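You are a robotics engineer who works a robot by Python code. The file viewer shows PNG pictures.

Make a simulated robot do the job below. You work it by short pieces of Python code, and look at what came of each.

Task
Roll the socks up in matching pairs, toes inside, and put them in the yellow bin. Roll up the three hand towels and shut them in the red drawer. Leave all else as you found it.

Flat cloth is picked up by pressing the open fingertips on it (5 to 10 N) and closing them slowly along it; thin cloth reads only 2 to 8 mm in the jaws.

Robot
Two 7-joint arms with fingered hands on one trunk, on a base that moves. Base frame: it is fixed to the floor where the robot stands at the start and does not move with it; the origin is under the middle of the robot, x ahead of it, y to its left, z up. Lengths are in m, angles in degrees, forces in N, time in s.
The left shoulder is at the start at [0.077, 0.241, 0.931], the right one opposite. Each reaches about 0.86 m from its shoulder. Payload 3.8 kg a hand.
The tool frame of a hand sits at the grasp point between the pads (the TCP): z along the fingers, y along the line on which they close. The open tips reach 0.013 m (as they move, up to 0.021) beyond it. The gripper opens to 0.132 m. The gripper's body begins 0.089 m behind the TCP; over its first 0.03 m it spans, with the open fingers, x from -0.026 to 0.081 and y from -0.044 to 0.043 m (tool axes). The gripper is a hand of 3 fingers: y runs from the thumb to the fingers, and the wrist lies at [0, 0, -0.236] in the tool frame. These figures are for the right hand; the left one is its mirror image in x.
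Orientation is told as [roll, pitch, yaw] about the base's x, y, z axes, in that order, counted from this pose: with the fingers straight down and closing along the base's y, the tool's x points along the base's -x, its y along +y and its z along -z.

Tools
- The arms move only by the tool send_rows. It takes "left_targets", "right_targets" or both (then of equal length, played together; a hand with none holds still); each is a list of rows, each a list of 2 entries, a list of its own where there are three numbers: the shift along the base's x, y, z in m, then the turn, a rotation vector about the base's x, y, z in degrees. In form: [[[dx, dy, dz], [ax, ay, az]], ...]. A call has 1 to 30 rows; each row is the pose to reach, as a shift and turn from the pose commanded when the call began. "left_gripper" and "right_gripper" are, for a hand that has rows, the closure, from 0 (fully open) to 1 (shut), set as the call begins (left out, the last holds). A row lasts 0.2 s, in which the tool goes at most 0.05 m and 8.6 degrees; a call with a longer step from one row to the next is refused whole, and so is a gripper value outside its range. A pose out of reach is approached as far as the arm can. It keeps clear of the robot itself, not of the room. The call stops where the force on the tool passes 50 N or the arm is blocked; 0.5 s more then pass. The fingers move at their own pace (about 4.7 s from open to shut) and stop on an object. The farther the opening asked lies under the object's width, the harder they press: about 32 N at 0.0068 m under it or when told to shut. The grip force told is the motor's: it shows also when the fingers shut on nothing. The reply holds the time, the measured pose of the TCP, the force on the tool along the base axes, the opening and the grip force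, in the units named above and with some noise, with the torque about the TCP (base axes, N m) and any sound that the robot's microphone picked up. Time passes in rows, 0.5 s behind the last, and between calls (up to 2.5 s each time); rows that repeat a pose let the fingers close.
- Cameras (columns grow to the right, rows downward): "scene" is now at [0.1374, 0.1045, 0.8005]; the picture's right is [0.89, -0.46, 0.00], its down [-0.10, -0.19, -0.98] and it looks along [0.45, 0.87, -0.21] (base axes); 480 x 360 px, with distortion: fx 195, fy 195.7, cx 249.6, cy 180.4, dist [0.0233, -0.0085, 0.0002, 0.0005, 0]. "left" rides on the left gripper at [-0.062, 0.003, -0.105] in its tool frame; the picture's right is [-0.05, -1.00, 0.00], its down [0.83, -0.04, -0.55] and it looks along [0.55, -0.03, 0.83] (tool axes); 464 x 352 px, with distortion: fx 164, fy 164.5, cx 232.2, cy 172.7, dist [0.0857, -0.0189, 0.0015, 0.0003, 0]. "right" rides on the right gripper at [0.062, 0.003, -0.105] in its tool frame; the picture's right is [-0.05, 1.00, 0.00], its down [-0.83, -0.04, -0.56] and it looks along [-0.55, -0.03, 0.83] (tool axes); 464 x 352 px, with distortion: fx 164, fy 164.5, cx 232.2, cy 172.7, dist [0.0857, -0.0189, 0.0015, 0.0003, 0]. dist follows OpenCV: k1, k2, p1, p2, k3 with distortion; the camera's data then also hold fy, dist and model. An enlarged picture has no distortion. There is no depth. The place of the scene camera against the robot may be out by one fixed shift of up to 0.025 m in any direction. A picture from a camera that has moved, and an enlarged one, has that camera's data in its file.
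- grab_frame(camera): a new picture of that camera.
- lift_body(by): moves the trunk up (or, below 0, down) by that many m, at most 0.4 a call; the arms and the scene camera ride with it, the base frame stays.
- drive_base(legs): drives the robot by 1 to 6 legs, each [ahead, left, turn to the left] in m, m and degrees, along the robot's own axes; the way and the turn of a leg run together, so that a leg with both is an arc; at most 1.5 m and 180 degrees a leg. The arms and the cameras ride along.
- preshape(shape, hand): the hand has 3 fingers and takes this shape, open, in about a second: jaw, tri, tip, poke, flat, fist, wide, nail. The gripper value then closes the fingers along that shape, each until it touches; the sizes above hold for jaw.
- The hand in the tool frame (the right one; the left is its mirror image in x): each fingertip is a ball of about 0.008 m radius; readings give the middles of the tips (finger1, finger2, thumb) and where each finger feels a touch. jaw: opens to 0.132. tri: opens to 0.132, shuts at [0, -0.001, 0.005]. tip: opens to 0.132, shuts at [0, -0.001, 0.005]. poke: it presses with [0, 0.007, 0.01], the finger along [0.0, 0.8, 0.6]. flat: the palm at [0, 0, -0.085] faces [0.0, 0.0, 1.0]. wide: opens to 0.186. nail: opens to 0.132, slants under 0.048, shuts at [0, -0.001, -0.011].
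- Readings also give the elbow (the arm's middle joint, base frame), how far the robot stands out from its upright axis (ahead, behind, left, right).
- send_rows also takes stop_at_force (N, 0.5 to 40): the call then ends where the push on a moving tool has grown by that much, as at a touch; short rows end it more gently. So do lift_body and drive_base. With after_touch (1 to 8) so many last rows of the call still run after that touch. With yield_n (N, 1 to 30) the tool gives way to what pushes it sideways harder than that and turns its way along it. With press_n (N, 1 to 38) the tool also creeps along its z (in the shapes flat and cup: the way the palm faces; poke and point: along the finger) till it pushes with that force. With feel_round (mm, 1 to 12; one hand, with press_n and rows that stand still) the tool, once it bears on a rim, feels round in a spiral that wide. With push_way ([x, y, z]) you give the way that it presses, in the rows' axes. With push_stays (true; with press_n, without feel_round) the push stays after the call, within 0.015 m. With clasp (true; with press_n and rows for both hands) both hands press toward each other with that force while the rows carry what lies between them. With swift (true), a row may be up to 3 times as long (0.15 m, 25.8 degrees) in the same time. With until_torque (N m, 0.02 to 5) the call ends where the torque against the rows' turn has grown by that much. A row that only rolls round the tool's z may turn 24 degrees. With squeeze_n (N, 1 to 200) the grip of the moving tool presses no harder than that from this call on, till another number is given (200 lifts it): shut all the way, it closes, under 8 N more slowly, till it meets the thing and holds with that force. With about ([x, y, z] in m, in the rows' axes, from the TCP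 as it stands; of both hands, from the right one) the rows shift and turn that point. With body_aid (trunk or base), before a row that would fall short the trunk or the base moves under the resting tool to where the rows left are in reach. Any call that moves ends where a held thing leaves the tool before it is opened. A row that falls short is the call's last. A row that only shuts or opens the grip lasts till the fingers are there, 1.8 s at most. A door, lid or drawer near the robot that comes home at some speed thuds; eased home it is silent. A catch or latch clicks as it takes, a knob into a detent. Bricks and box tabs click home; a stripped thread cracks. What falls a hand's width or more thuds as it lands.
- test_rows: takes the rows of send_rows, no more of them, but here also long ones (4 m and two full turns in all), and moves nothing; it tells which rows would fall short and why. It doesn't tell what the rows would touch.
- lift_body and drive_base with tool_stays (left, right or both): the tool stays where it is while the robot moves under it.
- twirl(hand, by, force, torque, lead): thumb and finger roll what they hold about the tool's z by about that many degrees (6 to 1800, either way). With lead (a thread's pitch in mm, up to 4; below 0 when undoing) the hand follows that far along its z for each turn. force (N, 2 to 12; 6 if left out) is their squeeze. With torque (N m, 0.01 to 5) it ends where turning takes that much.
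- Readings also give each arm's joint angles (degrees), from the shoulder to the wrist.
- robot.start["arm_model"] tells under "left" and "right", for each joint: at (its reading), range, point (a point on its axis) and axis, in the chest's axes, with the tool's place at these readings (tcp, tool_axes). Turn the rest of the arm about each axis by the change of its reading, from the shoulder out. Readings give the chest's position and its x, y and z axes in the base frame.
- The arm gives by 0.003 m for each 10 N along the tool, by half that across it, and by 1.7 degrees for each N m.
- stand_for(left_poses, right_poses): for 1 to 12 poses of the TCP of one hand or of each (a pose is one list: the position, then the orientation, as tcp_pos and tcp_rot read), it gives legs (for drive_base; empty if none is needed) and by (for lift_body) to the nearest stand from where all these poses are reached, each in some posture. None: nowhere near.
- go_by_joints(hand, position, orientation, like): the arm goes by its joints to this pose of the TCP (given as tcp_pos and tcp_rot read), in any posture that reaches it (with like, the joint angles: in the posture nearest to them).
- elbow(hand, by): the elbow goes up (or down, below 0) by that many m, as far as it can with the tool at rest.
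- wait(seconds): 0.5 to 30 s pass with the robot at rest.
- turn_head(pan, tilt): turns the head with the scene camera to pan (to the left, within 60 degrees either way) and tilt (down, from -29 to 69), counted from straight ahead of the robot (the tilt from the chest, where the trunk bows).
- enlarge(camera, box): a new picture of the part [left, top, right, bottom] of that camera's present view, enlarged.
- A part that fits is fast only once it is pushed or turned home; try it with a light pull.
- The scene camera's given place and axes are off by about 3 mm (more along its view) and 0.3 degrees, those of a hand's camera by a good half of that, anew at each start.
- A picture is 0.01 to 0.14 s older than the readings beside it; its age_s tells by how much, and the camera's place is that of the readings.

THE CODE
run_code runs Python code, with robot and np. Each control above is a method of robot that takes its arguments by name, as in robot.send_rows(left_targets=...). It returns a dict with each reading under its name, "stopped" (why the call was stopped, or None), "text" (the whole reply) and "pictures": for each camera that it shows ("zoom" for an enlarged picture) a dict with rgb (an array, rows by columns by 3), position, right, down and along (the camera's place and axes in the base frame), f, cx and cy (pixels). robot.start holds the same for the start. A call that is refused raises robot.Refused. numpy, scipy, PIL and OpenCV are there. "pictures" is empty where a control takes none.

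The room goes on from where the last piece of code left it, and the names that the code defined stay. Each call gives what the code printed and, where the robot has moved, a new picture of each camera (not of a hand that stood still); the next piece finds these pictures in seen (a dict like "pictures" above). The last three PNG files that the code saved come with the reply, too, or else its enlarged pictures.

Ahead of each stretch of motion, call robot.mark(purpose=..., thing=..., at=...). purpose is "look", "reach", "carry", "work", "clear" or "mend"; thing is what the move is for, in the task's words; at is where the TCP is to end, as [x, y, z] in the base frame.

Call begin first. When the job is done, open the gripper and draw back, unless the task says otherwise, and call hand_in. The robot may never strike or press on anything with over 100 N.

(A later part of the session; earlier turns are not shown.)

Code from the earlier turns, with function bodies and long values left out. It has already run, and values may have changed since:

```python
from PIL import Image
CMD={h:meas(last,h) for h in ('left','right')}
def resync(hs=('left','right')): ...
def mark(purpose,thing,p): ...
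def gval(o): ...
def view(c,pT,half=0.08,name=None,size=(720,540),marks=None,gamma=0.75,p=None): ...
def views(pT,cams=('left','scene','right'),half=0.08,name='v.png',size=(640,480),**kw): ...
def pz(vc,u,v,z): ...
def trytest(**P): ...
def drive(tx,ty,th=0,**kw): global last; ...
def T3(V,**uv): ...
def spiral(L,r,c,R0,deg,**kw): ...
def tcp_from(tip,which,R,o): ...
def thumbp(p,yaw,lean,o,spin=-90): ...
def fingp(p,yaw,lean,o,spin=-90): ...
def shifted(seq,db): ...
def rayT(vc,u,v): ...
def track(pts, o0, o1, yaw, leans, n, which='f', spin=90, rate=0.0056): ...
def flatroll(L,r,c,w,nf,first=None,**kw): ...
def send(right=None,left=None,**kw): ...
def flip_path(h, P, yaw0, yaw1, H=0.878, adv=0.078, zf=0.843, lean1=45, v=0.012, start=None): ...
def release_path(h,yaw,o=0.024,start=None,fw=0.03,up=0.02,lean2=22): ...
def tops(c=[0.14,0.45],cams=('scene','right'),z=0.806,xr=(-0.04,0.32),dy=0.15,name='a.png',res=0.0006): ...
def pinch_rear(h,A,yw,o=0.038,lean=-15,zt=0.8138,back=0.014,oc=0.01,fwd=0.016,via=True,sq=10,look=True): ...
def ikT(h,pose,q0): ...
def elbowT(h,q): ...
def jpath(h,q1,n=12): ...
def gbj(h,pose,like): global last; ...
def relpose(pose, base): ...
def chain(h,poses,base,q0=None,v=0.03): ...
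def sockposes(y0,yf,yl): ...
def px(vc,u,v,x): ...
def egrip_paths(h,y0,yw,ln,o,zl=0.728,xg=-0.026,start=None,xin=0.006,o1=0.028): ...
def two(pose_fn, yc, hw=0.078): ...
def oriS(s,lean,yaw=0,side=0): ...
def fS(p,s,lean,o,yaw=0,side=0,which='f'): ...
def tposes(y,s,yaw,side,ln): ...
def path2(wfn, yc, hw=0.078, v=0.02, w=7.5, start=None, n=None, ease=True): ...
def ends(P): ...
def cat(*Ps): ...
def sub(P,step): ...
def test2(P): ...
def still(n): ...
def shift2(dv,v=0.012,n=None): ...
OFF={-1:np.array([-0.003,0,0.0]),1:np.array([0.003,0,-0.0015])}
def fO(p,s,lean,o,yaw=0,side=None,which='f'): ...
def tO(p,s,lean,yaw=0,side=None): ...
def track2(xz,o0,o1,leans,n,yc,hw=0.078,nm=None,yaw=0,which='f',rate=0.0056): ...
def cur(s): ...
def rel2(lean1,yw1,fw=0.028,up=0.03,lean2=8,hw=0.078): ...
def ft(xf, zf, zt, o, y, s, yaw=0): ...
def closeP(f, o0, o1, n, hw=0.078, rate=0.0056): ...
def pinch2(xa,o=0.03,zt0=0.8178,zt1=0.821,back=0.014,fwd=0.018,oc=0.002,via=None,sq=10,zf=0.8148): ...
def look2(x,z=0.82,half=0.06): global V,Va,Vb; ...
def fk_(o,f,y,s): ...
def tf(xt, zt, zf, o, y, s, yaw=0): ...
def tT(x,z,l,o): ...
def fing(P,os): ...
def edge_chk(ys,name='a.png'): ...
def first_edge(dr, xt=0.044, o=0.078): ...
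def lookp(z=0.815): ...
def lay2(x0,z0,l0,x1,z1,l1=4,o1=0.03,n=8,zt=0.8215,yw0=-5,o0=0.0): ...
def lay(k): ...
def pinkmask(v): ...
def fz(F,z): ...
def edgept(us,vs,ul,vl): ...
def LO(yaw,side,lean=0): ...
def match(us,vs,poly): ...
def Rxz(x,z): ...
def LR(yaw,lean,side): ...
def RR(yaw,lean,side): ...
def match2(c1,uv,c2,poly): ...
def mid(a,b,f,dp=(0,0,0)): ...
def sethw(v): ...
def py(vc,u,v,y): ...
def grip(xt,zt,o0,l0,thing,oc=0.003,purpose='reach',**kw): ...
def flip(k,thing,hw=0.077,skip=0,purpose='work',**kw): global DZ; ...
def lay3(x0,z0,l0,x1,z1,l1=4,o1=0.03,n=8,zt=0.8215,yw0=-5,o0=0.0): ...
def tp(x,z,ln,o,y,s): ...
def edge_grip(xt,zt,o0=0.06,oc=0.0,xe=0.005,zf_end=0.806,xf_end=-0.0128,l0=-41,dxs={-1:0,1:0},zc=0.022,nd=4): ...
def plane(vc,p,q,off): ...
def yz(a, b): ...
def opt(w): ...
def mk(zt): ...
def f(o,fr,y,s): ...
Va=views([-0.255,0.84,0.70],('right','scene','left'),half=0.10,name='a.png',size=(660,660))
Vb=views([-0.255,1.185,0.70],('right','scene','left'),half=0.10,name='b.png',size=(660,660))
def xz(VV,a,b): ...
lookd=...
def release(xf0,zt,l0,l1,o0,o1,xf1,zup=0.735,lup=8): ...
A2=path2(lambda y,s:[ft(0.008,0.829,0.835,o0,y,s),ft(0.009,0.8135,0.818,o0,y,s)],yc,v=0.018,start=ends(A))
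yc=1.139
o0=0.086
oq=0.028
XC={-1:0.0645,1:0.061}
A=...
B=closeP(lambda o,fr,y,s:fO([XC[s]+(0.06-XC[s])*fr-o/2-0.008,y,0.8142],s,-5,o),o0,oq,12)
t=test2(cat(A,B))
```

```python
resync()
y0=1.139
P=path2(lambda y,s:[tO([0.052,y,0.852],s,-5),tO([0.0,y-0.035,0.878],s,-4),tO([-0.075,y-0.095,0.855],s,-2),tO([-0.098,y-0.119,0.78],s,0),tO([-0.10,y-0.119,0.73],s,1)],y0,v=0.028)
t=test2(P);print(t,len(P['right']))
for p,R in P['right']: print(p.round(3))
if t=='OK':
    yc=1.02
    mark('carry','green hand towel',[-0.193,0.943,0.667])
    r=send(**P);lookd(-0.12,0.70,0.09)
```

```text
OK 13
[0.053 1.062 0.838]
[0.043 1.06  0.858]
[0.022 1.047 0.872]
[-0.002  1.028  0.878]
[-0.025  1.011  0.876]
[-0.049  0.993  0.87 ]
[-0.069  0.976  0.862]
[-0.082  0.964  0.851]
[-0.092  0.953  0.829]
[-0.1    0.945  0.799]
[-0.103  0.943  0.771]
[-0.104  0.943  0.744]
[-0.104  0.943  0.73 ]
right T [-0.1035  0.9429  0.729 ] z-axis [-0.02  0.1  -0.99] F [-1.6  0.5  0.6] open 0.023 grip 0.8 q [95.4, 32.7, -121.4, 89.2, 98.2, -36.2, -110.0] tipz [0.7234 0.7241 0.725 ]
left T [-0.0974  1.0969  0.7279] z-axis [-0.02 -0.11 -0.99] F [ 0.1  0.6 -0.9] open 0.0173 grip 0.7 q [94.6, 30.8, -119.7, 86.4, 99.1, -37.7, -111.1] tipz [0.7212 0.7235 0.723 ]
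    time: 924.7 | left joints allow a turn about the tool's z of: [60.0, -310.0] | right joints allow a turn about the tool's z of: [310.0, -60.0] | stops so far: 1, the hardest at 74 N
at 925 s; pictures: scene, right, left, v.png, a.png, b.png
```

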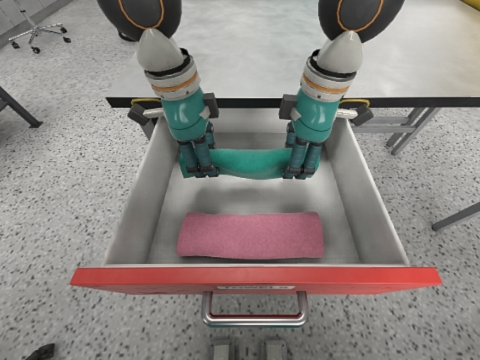

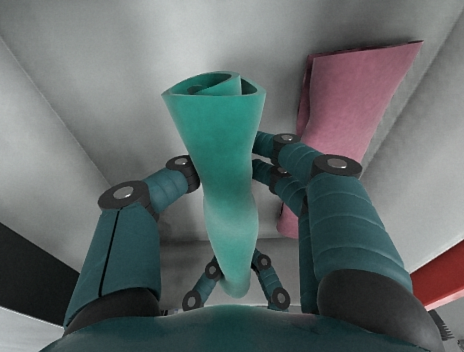

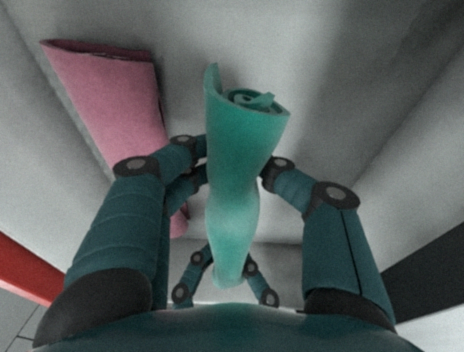

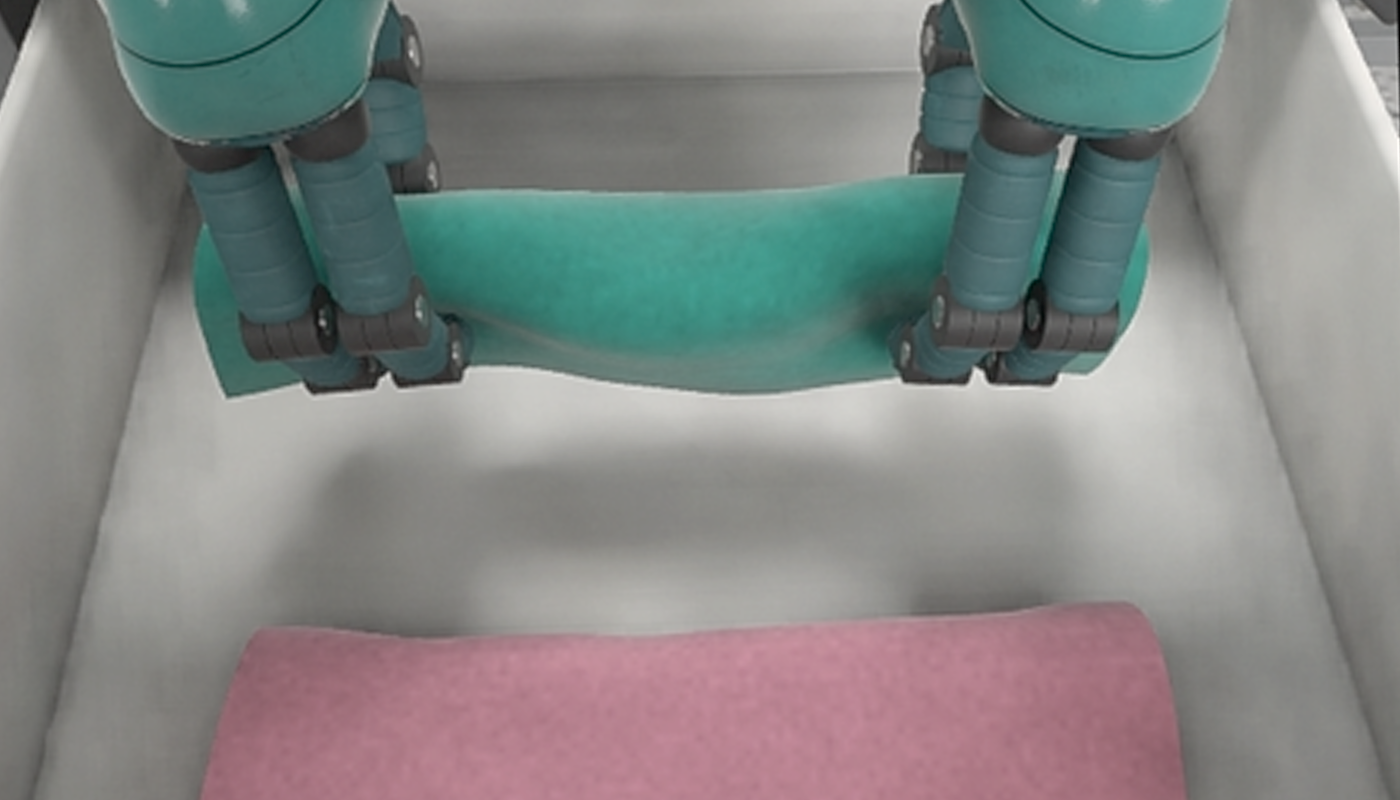

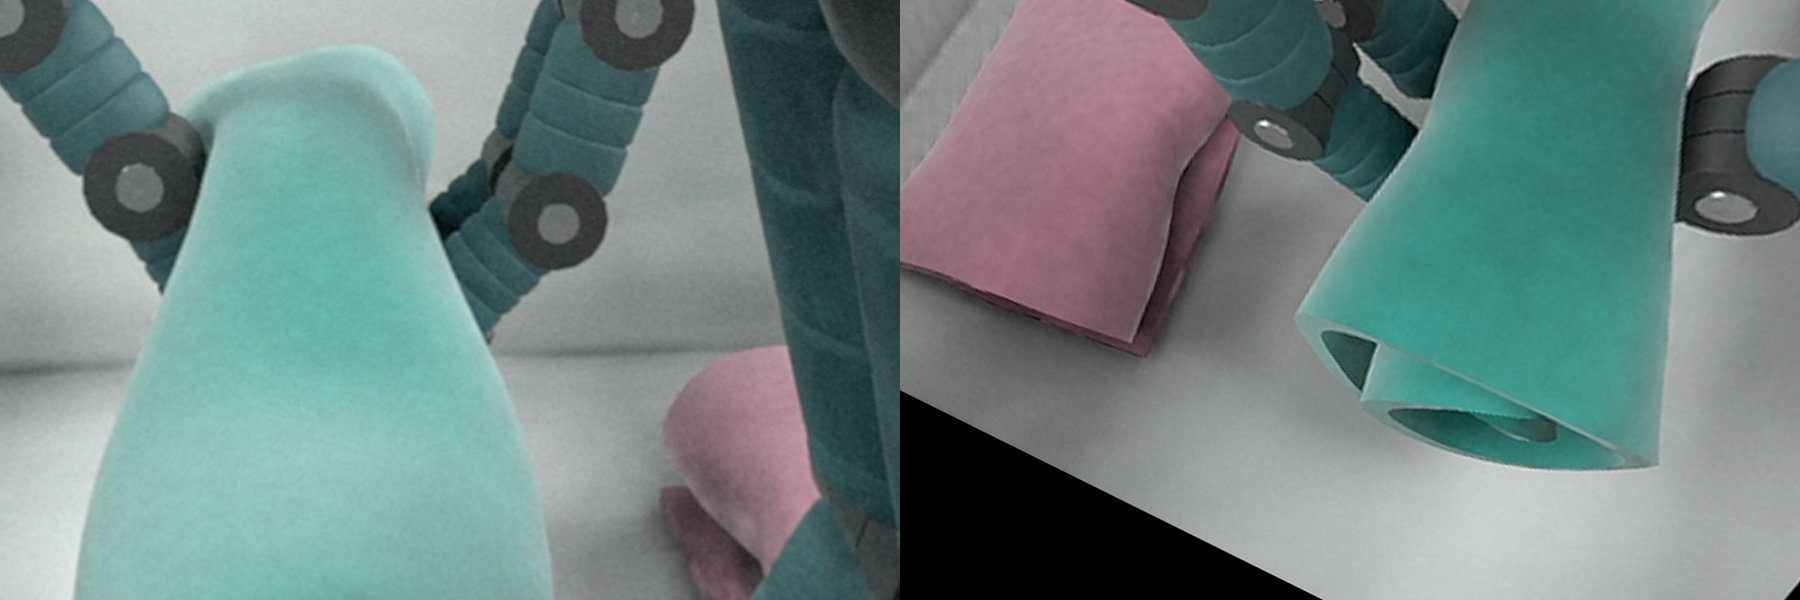

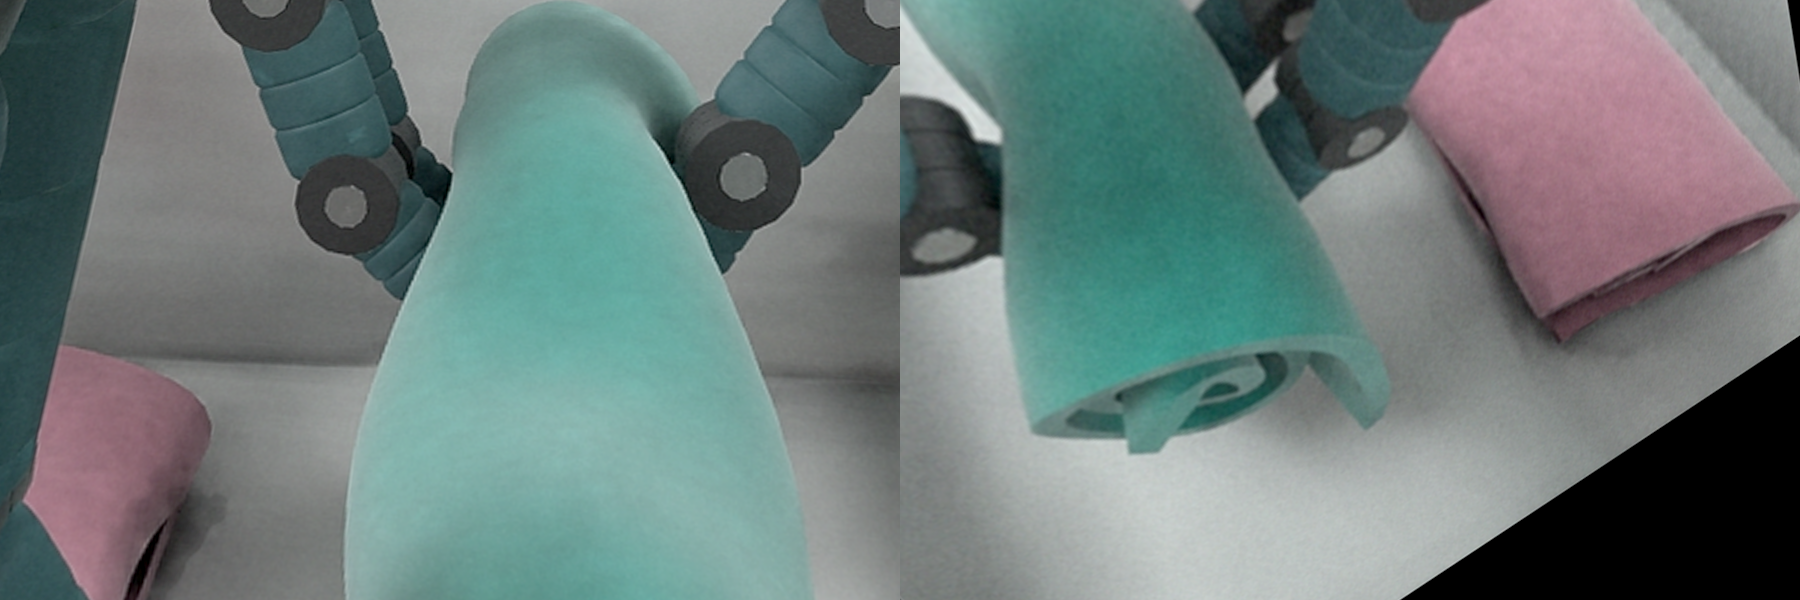

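```python
P=path2(lambda y,s:[tO([-0.103,y,0.695],s,2),tO([-0.118,y,0.675],s,6),tO([-0.142,y,0.6665],s,12),tO([-0.165,y,0.6655],s,14),tO([-0.19,y,0.6655],s,15)],yc,v=0.012)
t=test2(P);print(t,len(P['right']));fing(P['right'][-3:],[0.02]*3)
if t=='OK':
    r=send(**P);lookd(-0.21,0.67,0.09)
```

```text
OK 13
[-0.196  0.944  0.665] [-0.16   0.943  0.657]
[-0.207  0.944  0.665] [-0.171  0.943  0.657]
[-0.213  0.944  0.665] [-0.177  0.943  0.657]
right T [-0.1936  0.9428  0.6648] z-axis [-0.26  0.11 -0.96] F [-0.9  1.1  1.8] open 0.023 grip 0.5 q [84.3, 29.6, -119.2, 85.6, 106.0, -40.0, -118.3] tipz [0.6634 0.6645 0.6555]
left T [-0.1877  1.097   0.6639] z-axis [-0.26 -0.11 -0.96] F [0.7 0.6 0.1] open 0.0173 grip 0.7 q [83.4, 27.8, -117.2, 82.8, 106.6, -41.9, -119.1] tipz [0.6612 0.6635 0.6548]
    time: 927.7 | left joints allow a turn about the tool's z of: [50.0, -320.0] | right joints allow a turn about the tool's z of: [320.0, -50.0] | stops so far: 1, the hardest at 74 N
at 928 s; pictures: scene, right, left, v.png, a.png, b.png
```

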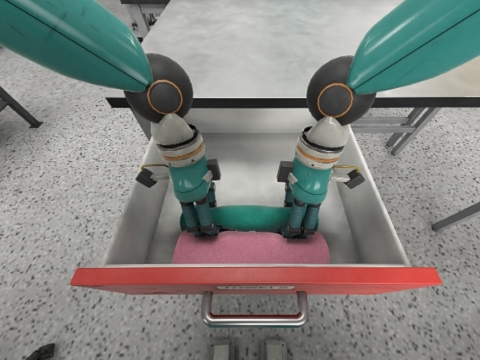

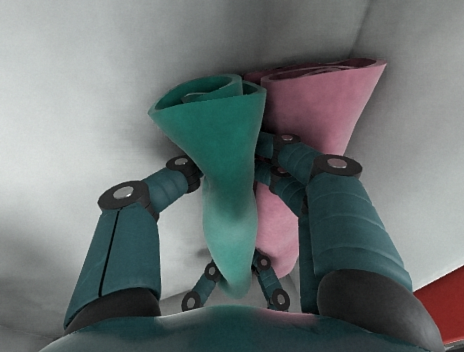

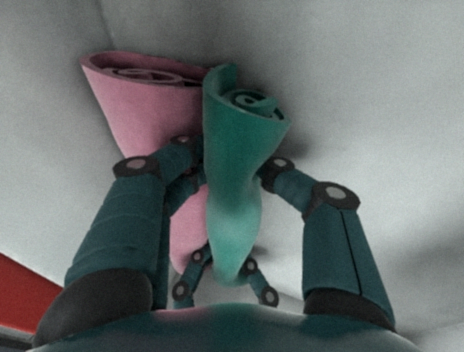

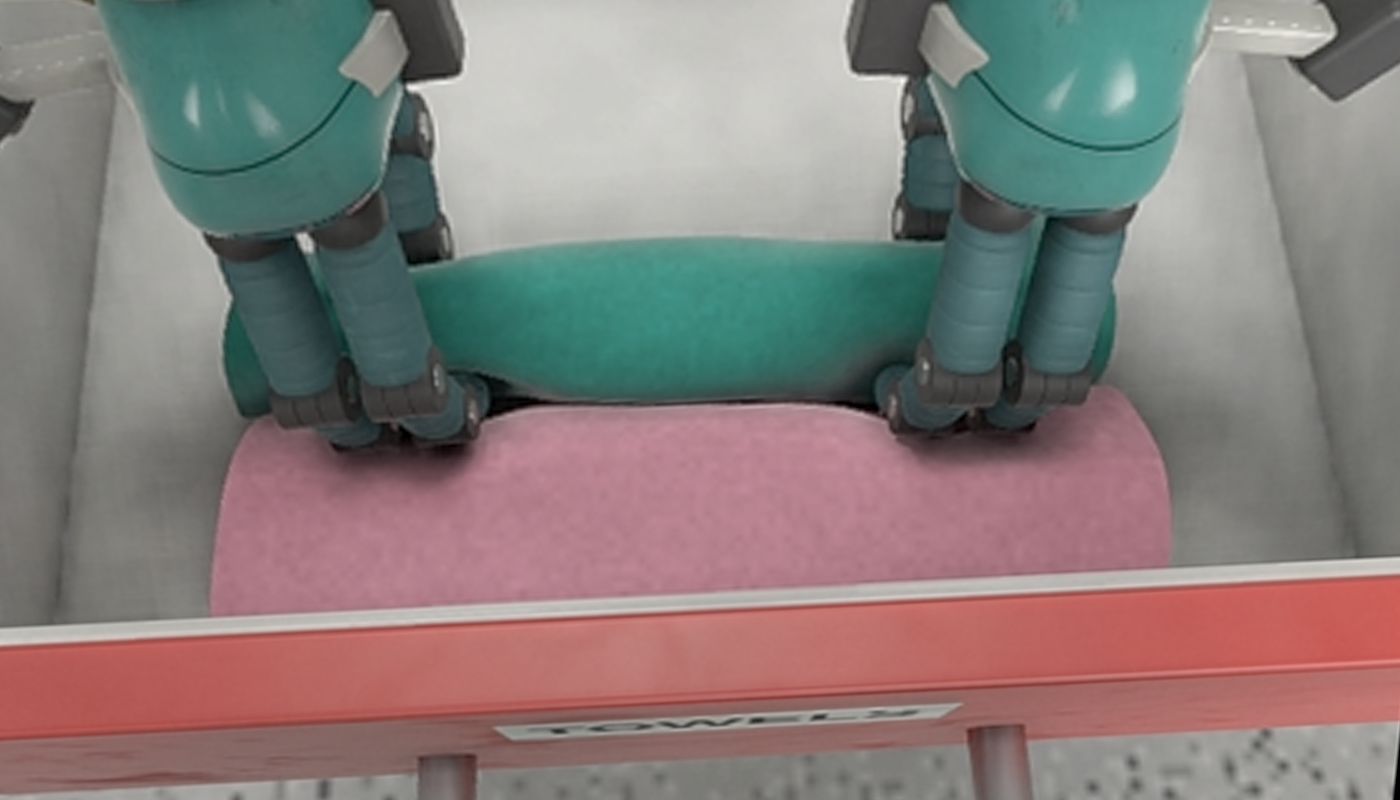

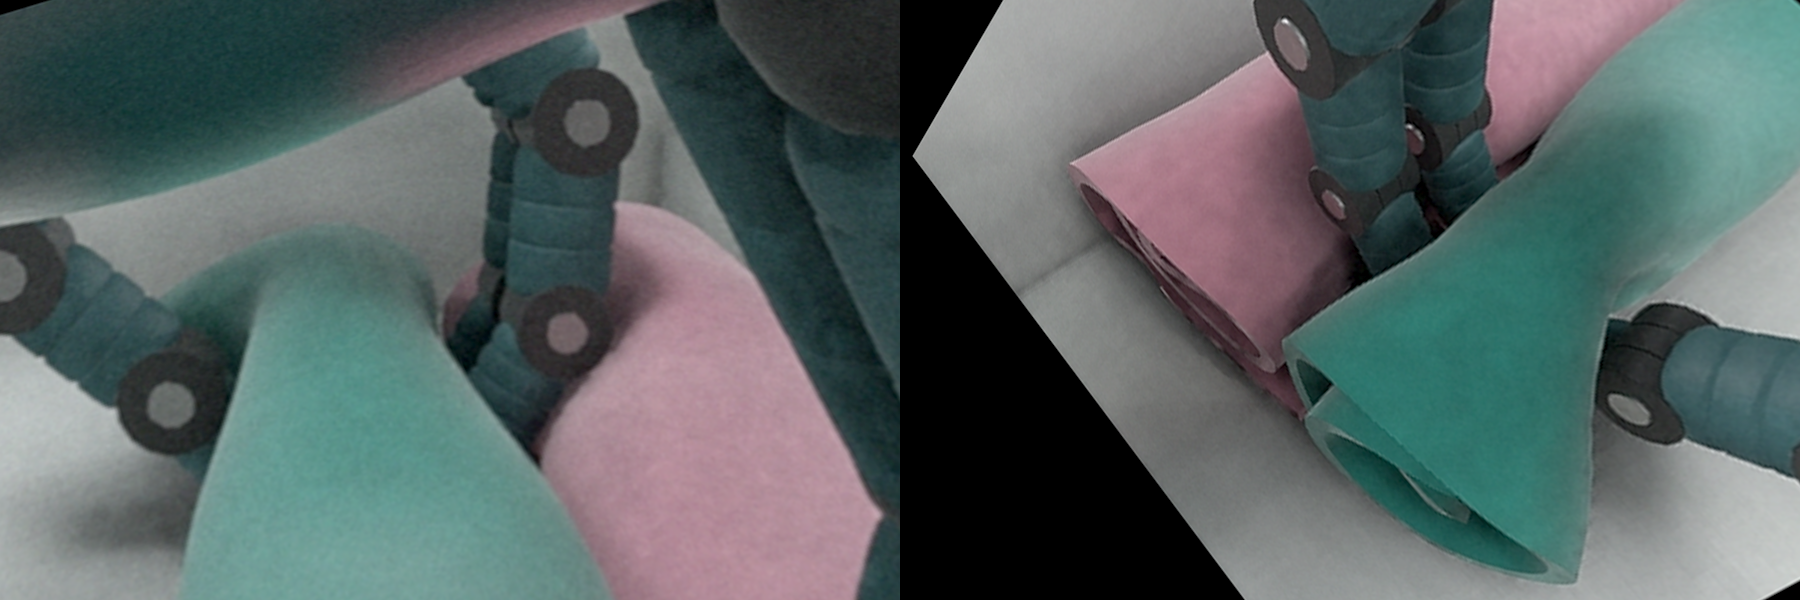

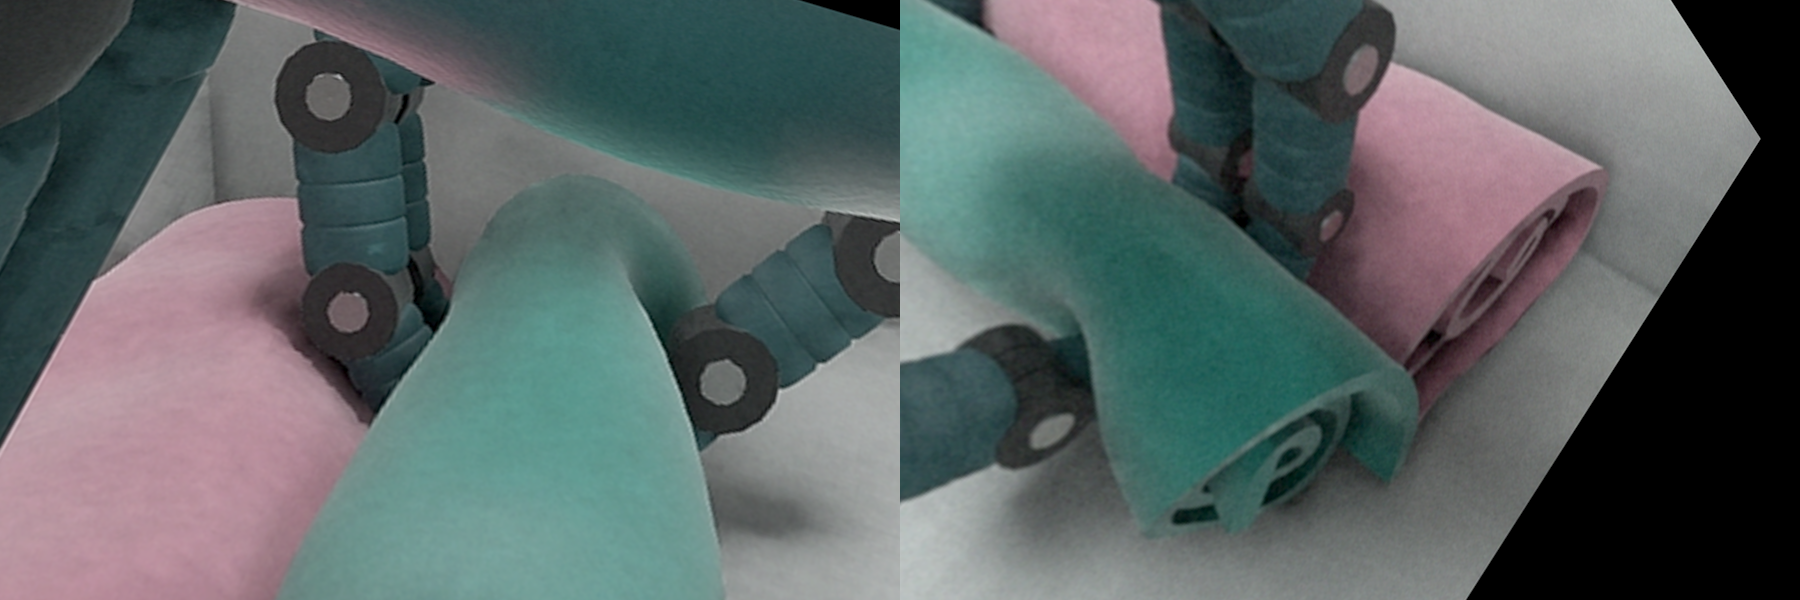

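```python
B,U=release(-0.2125,0.6575,15,14,0.02,0.064,-0.2215,zup=0.735,lup=7)
fing(B['right']+U['right'],[min(0.064,0.02+0.0056*i) for i in range(1,30)])
t=test2(cat(B,U));print(t)
if t=='OK':
    mark('clear','green hand towel',U['right'][-1][0])
    r=send(**cat(B,U),rg=gval(0.064),lg=gval(0.064));lookd(-0.21,0.67,0.09)
```

```text
[-0.218  0.943  0.668] [-0.176  0.943  0.658]
[-0.218  0.943  0.67 ] [-0.172  0.943  0.658]
[-0.22   0.943  0.671] [-0.167  0.943  0.658]
[-0.22   0.943  0.672] [-0.163  0.943  0.658]
[-0.222  0.943  0.674] [-0.158  0.943  0.658]
[-0.222  0.943  0.675] [-0.154  0.943  0.658]
[-0.224  0.943  0.676] [-0.149  0.943  0.658]
[-0.224  0.943  0.677] [-0.146  0.943  0.658]
[-0.225  0.943  0.677] [-0.147  0.943  0.658]
[-0.224  0.943  0.689] [-0.145  0.943  0.672]
[-0.223  0.944  0.701] [-0.143  0.943  0.685]
[-0.22   0.944  0.712] [-0.14   0.943  0.699]
[-0.217  0.944  0.724] [-0.137  0.943  0.713]
[-0.214  0.944  0.735] [-0.133  0.943  0.726]
OK
right T [-0.1731  0.9426  0.734 ] z-axis [-0.13  0.11 -0.99] F [-1.3  0.7  1.1] open 0.0633 grip 0.1 q [96.5, 34.7, -122.4, 99.7, 97.2, -36.0, -104.1] tipz [0.7327 0.7355 0.7248]
left T [-0.1671  1.0968  0.733 ] z-axis [-0.13 -0.11 -0.99] F [-0.   0.6 -0.5] open 0.0637 grip 0.2 q [95.7, 33.0, -120.6, 97.2, 98.3, -37.3, -104.8] tipz [0.7317 0.735  0.7242]
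    time: 931.1 | left joints allow a turn about the tool's z of: [60.0, -310.0] | right joints allow a turn about the tool's z of: [300.0, -70.0] | stops so far: 1, the hardest at 74 N
at 931 s; pictures: scene, right, left, v.png, a.png, b.png
```

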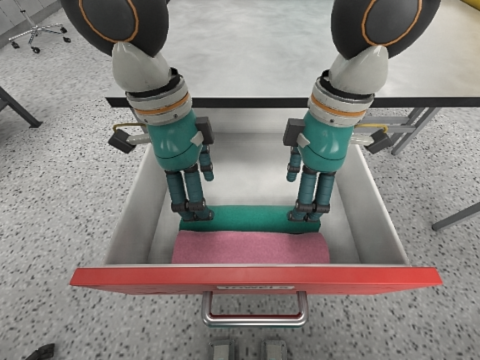

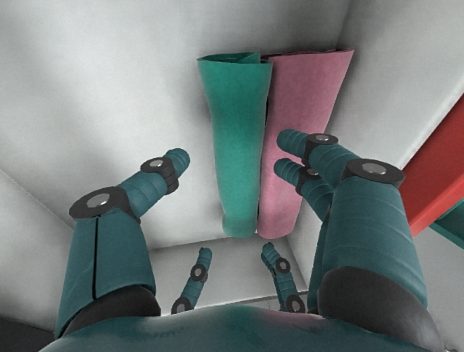

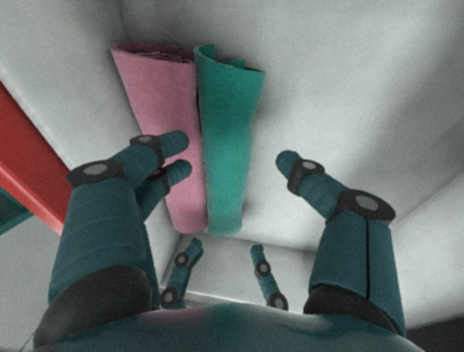

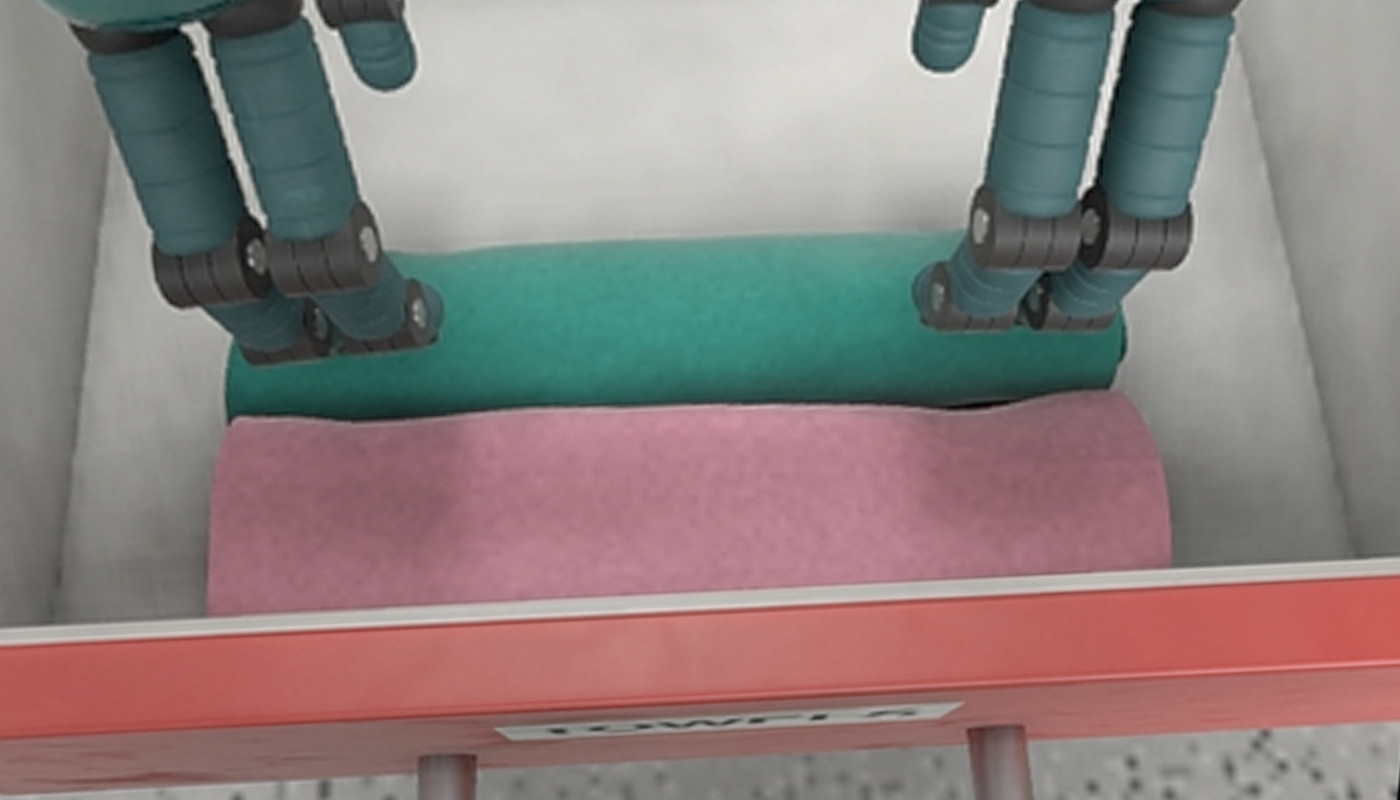

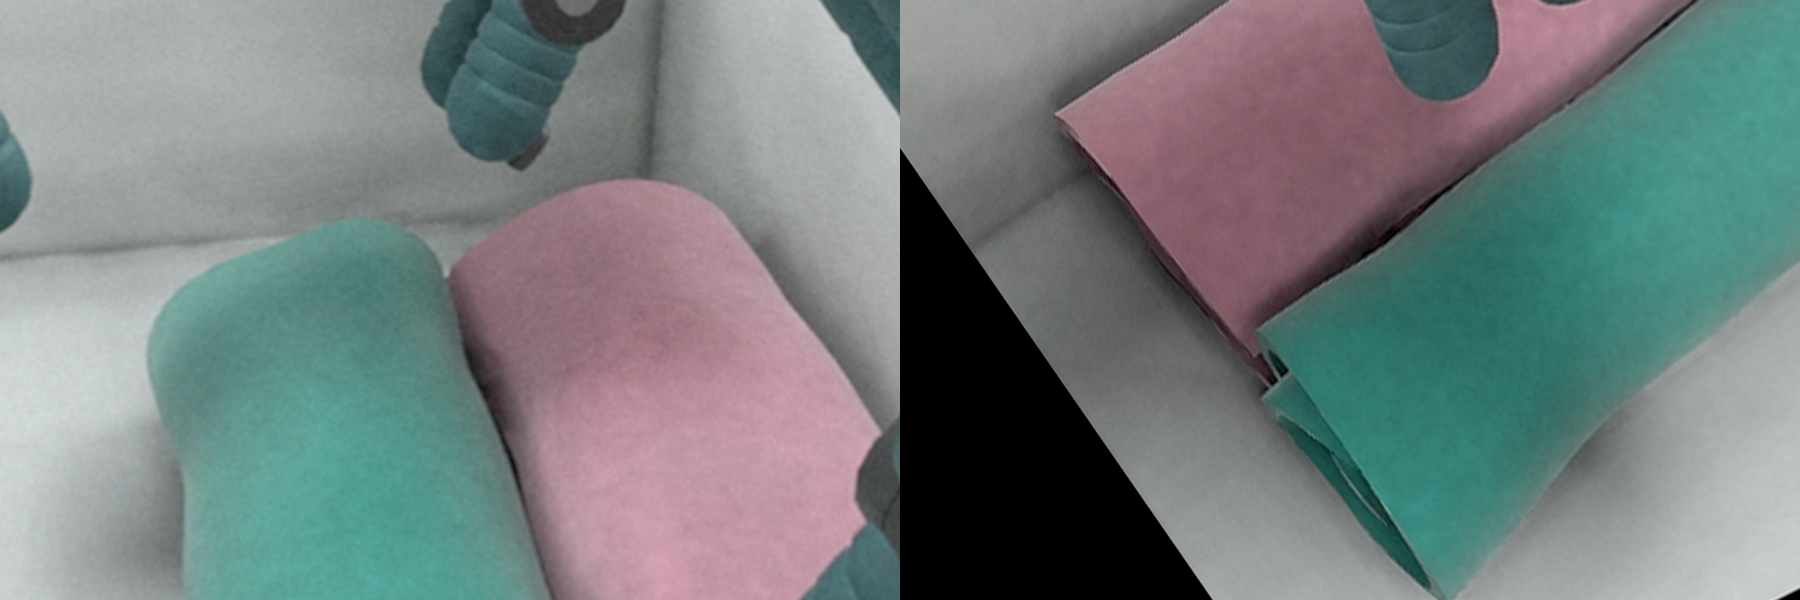

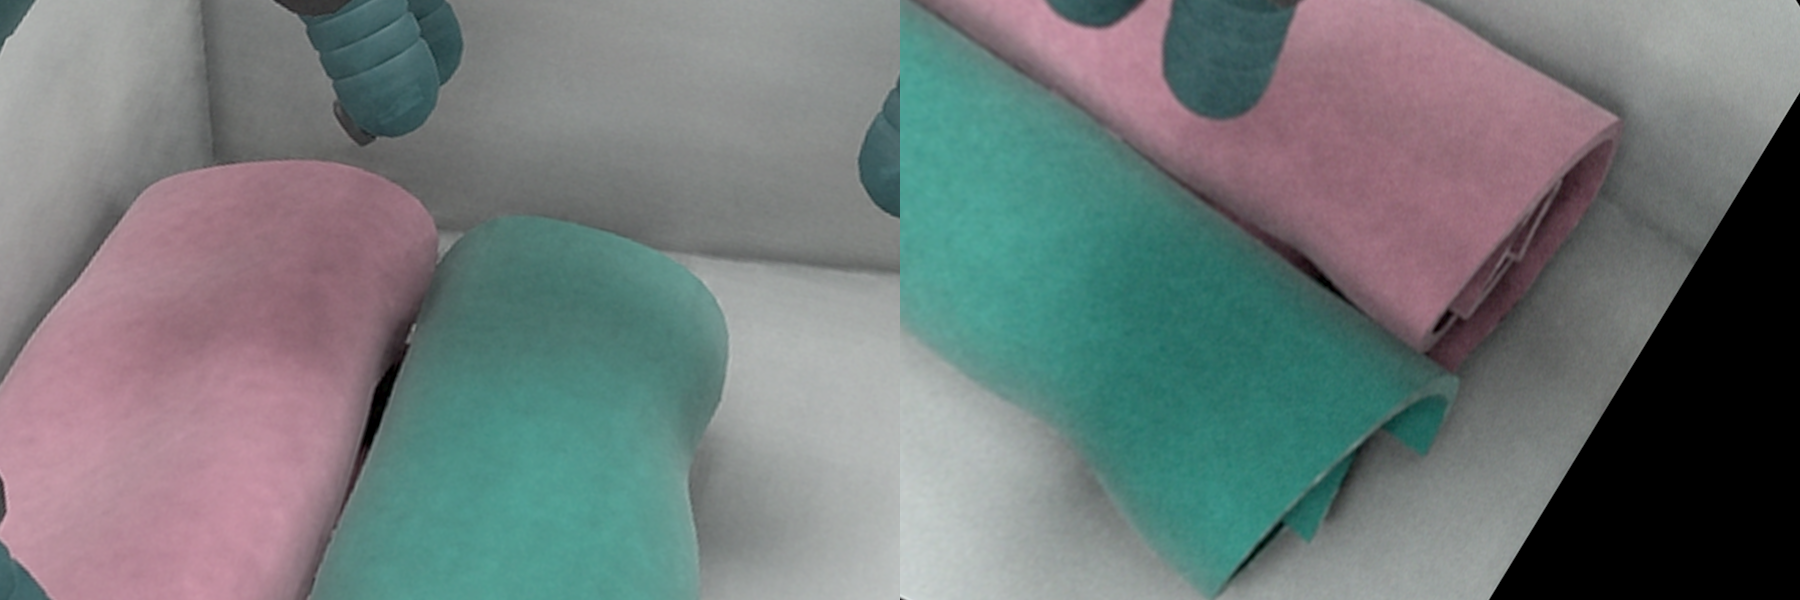

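```python
print([pz(Va['right'],u-900,v,0.667)-OFF[-1] for u,v in ((1057,113),(1258,330),(1450,599))],[pz(Vb['left'],u-900,v,0.667)-OFF[1] for u,v in ((1620,120),(1458,378),(1215,597))])
o0=0.088
A=path2(lambda y,s:[tO([-0.135,y+0.002,0.80],s,2),tO([-0.06,y+0.005,0.868],s,-3),tO([0.015,y+0.007,0.885],s,-5)],yc,v=0.04)
t=test2(A);print(t,len(A['right']))
if t=='OK':
    mark('reach','blue hand towel',[0.065,0.085,0.82])
    r=send(**A,rg=gval(o0),lg=gval(o0),quiet=True)
    Image.fromarray(view('scene',[-0.2,1.02,0.67],0.2,size=(1200,700))['img']).save('s.png')
    r=drive(-0.53,0.163)
    yc=0.163;print(CMD['right'][0],CMD['left'][0])
    Va=views([0.065,yc-0.11,0.82],('left','right'),half=0.07,name='a.png',size=(900,600))
    tops([0.06,yc],('right','left'),z=0.82,xr=(-0.03,0.15),dy=0.17,name='v.png',res=0.0004)
```

```text
[array([-0.2829,  0.8899,  0.667 ]), array([-0.2139,  0.8925,  0.667 ]), array([-0.1513,  0.8872,  0.667 ])] [array([-0.2843,  1.1507,  0.6685]), array([-0.2132,  1.1562,  0.6685]), array([-0.1532,  1.1449,  0.6685])]
OK 8
base [-0.533  0.171  0.   ] 0.1 None
[0.00924921 0.08997995 0.8842    ] [0.01569937 0.24419031 0.8829    ]
at 941 s; pictures: scene, right, left, s.png, a.png, v.png
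```

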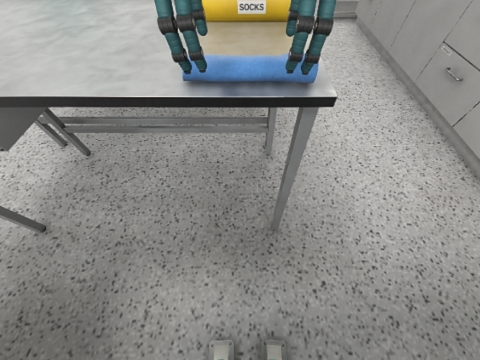

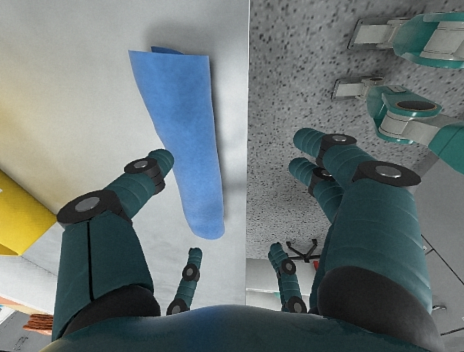

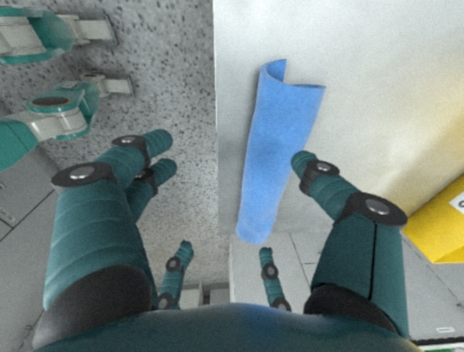

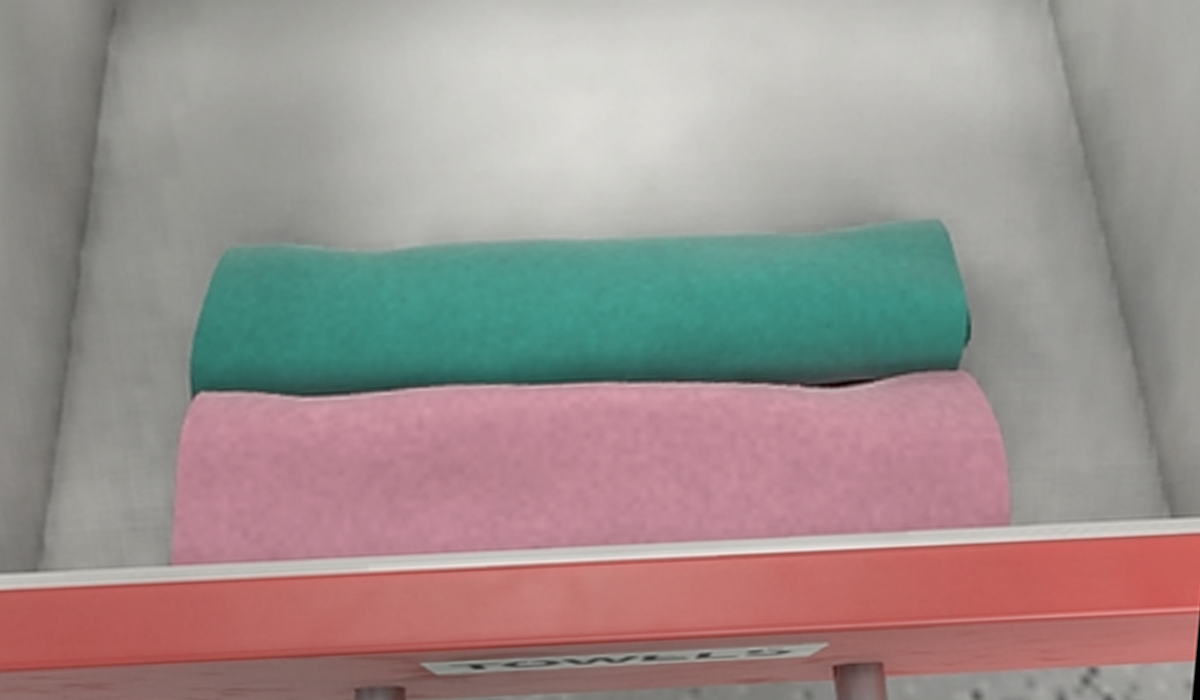

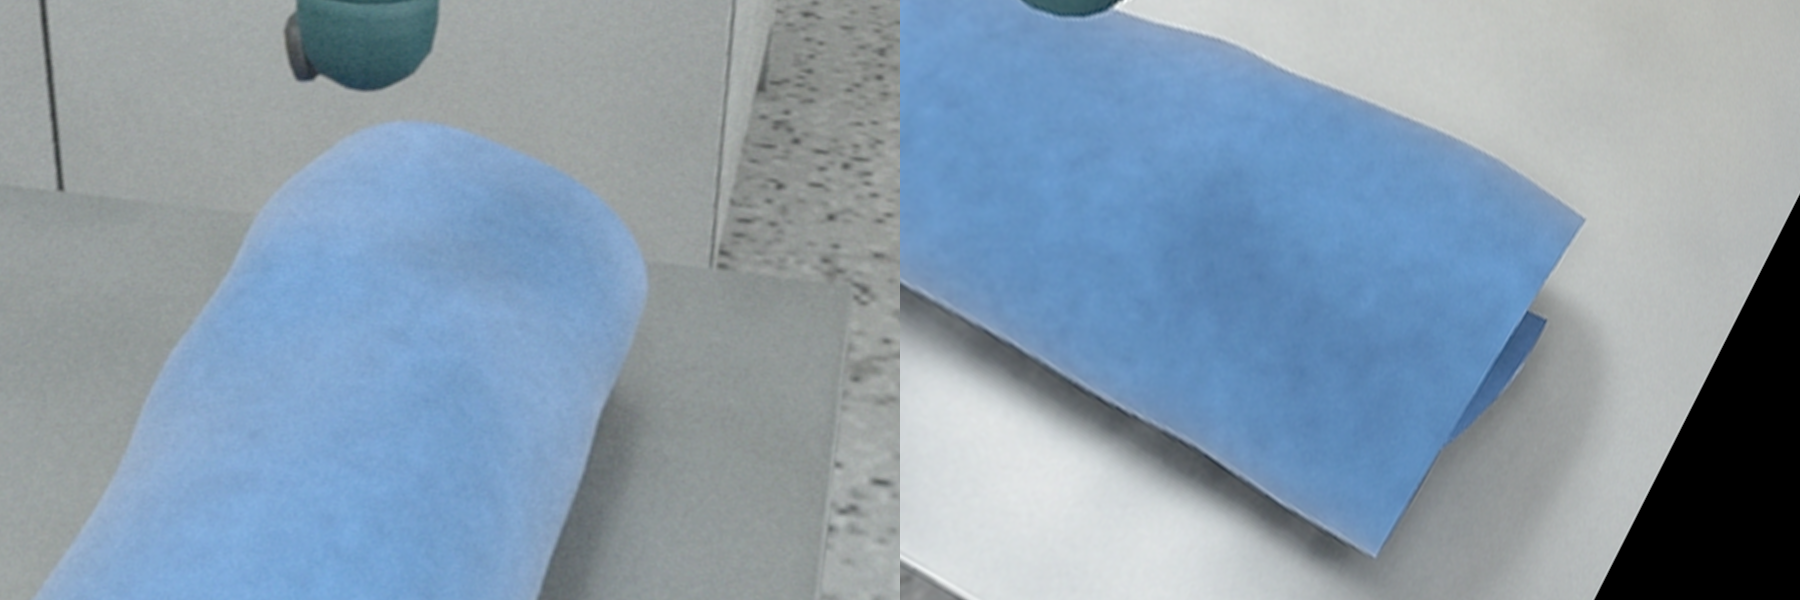

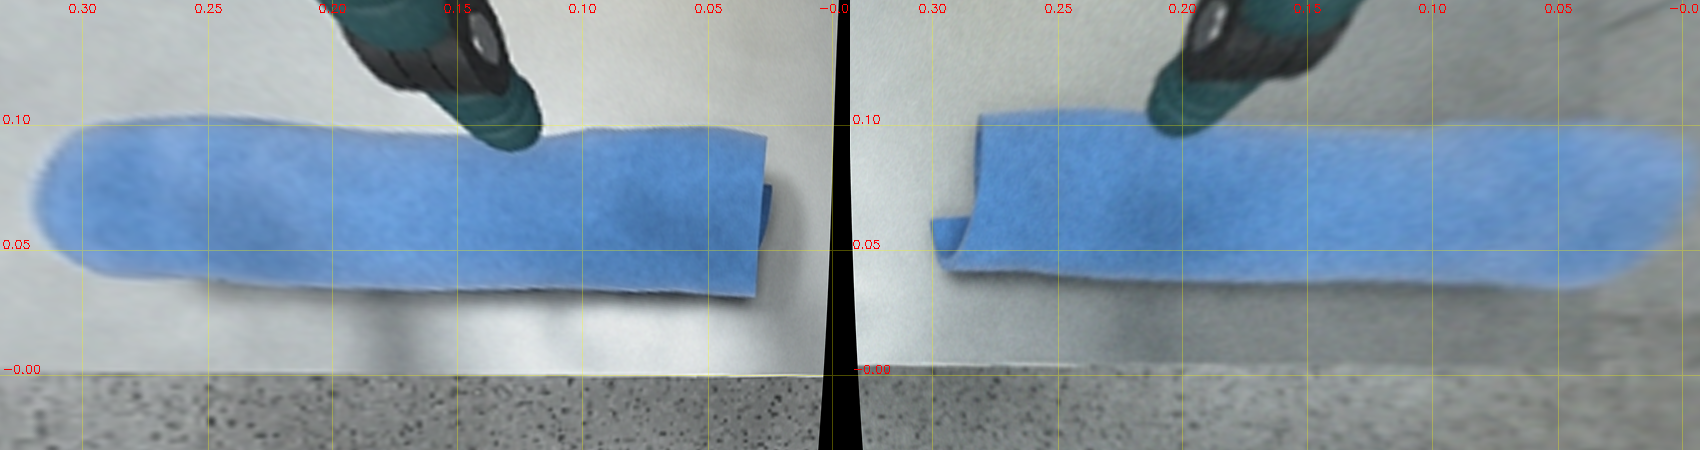

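```python
yc=0.159;o0=0.086;oq=0.028;XC={-1:0.070,1:0.071};resync()
A=path2(lambda y,s:[fO([XC[s]-0.060,y+0.001,0.856],s,-5,o0),fO([XC[s]-0.051,y,0.83],s,-4.5,o0),fO([XC[s]-0.051,y,0.8145],s,-4,o0)],yc,v=0.016)
B=closeP(lambda o,fr,y,s:fO([XC[s]-0.002*fr-o/2-0.008,y,0.8145],s,-4,o),o0,oq,12)
t=test2(cat(A,B));print(t,len(A['right']));fing(A['right'],[o0]*20)
if t=='OK':
    r=send(**A)
    if not r['stopped'] and max(abs(r['left_ft_force'][2]),abs(r['right_ft_force'][2]))<4:
        r=send(**B,rg=gval(oq),lg=gval(oq),squeeze_n=7)
    look2(0.068,0.825,0.07)
```

```text
OK 8
[-0.033  0.089  0.874] [0.07  0.089 0.884]
[-0.017  0.086  0.871] [0.085 0.086 0.881]
[-0.005  0.085  0.865] [0.098 0.084 0.875]
[0.004 0.083 0.858] [0.107 0.083 0.868]
[0.01  0.082 0.848] [0.113 0.082 0.858]
[0.015 0.082 0.834] [0.117 0.082 0.844]
[0.015 0.082 0.821] [0.118 0.082 0.83 ]
[0.015 0.082 0.814] [0.118 0.082 0.823]
right T [0.0656 0.0819 0.8234] z-axis [ 0.07  0.1  -0.99] F [-1.7  1.1  0.7] open 0.0853 grip 0.0 q [94.9, 27.0, -106.7, 51.2, 115.2, -57.0, -143.7] tipz [0.8138 0.8158 0.8233]
left T [0.0738 0.237  0.822 ] z-axis [ 0.07 -0.1  -0.99] F [ 0.   0.4 -0.7] open 0.0835 grip 0.0 q [93.7, 23.1, -104.3, 45.1, 114.3, -59.2, -144.8] tipz [0.812  0.8148 0.8218]
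    time: 943.0 | left joints allow a turn about the tool's z of: [30.0, -330.0] | right joints allow a turn about the tool's z of: [330.0, -30.0] | stops so far: 1, the hardest at 74 N
right T [0.0639 0.0824 0.8215] z-axis [ 0.07  0.1  -0.99] F [-1.4  1.   1.6] open 0.0244 grip 1.2 q [94.8, 27.1, -106.8, 51.8, 115.0, -56.7, -143.3] tipz [0.8137 0.8162 0.8199]
left T [0.071  0.2366 0.8202] z-axis [ 0.08 -0.1  -0.99] F [0.6 0.1 0.8] open 0.023 grip 1.2 q [93.7, 23.5, -104.4, 46.2, 114.0, -58.7, -144.0] tipz [0.8122 0.8152 0.818 ]
    time: 946.7 | left joints allow a turn about the tool's z of: [30.0, -330.0] | right joints allow a turn about the tool's z of: [330.0, -30.0] | stops so far: 1, the hardest at 74 N
at 947 s; pictures: scene, right, left, v.png, a.png, b.png
```

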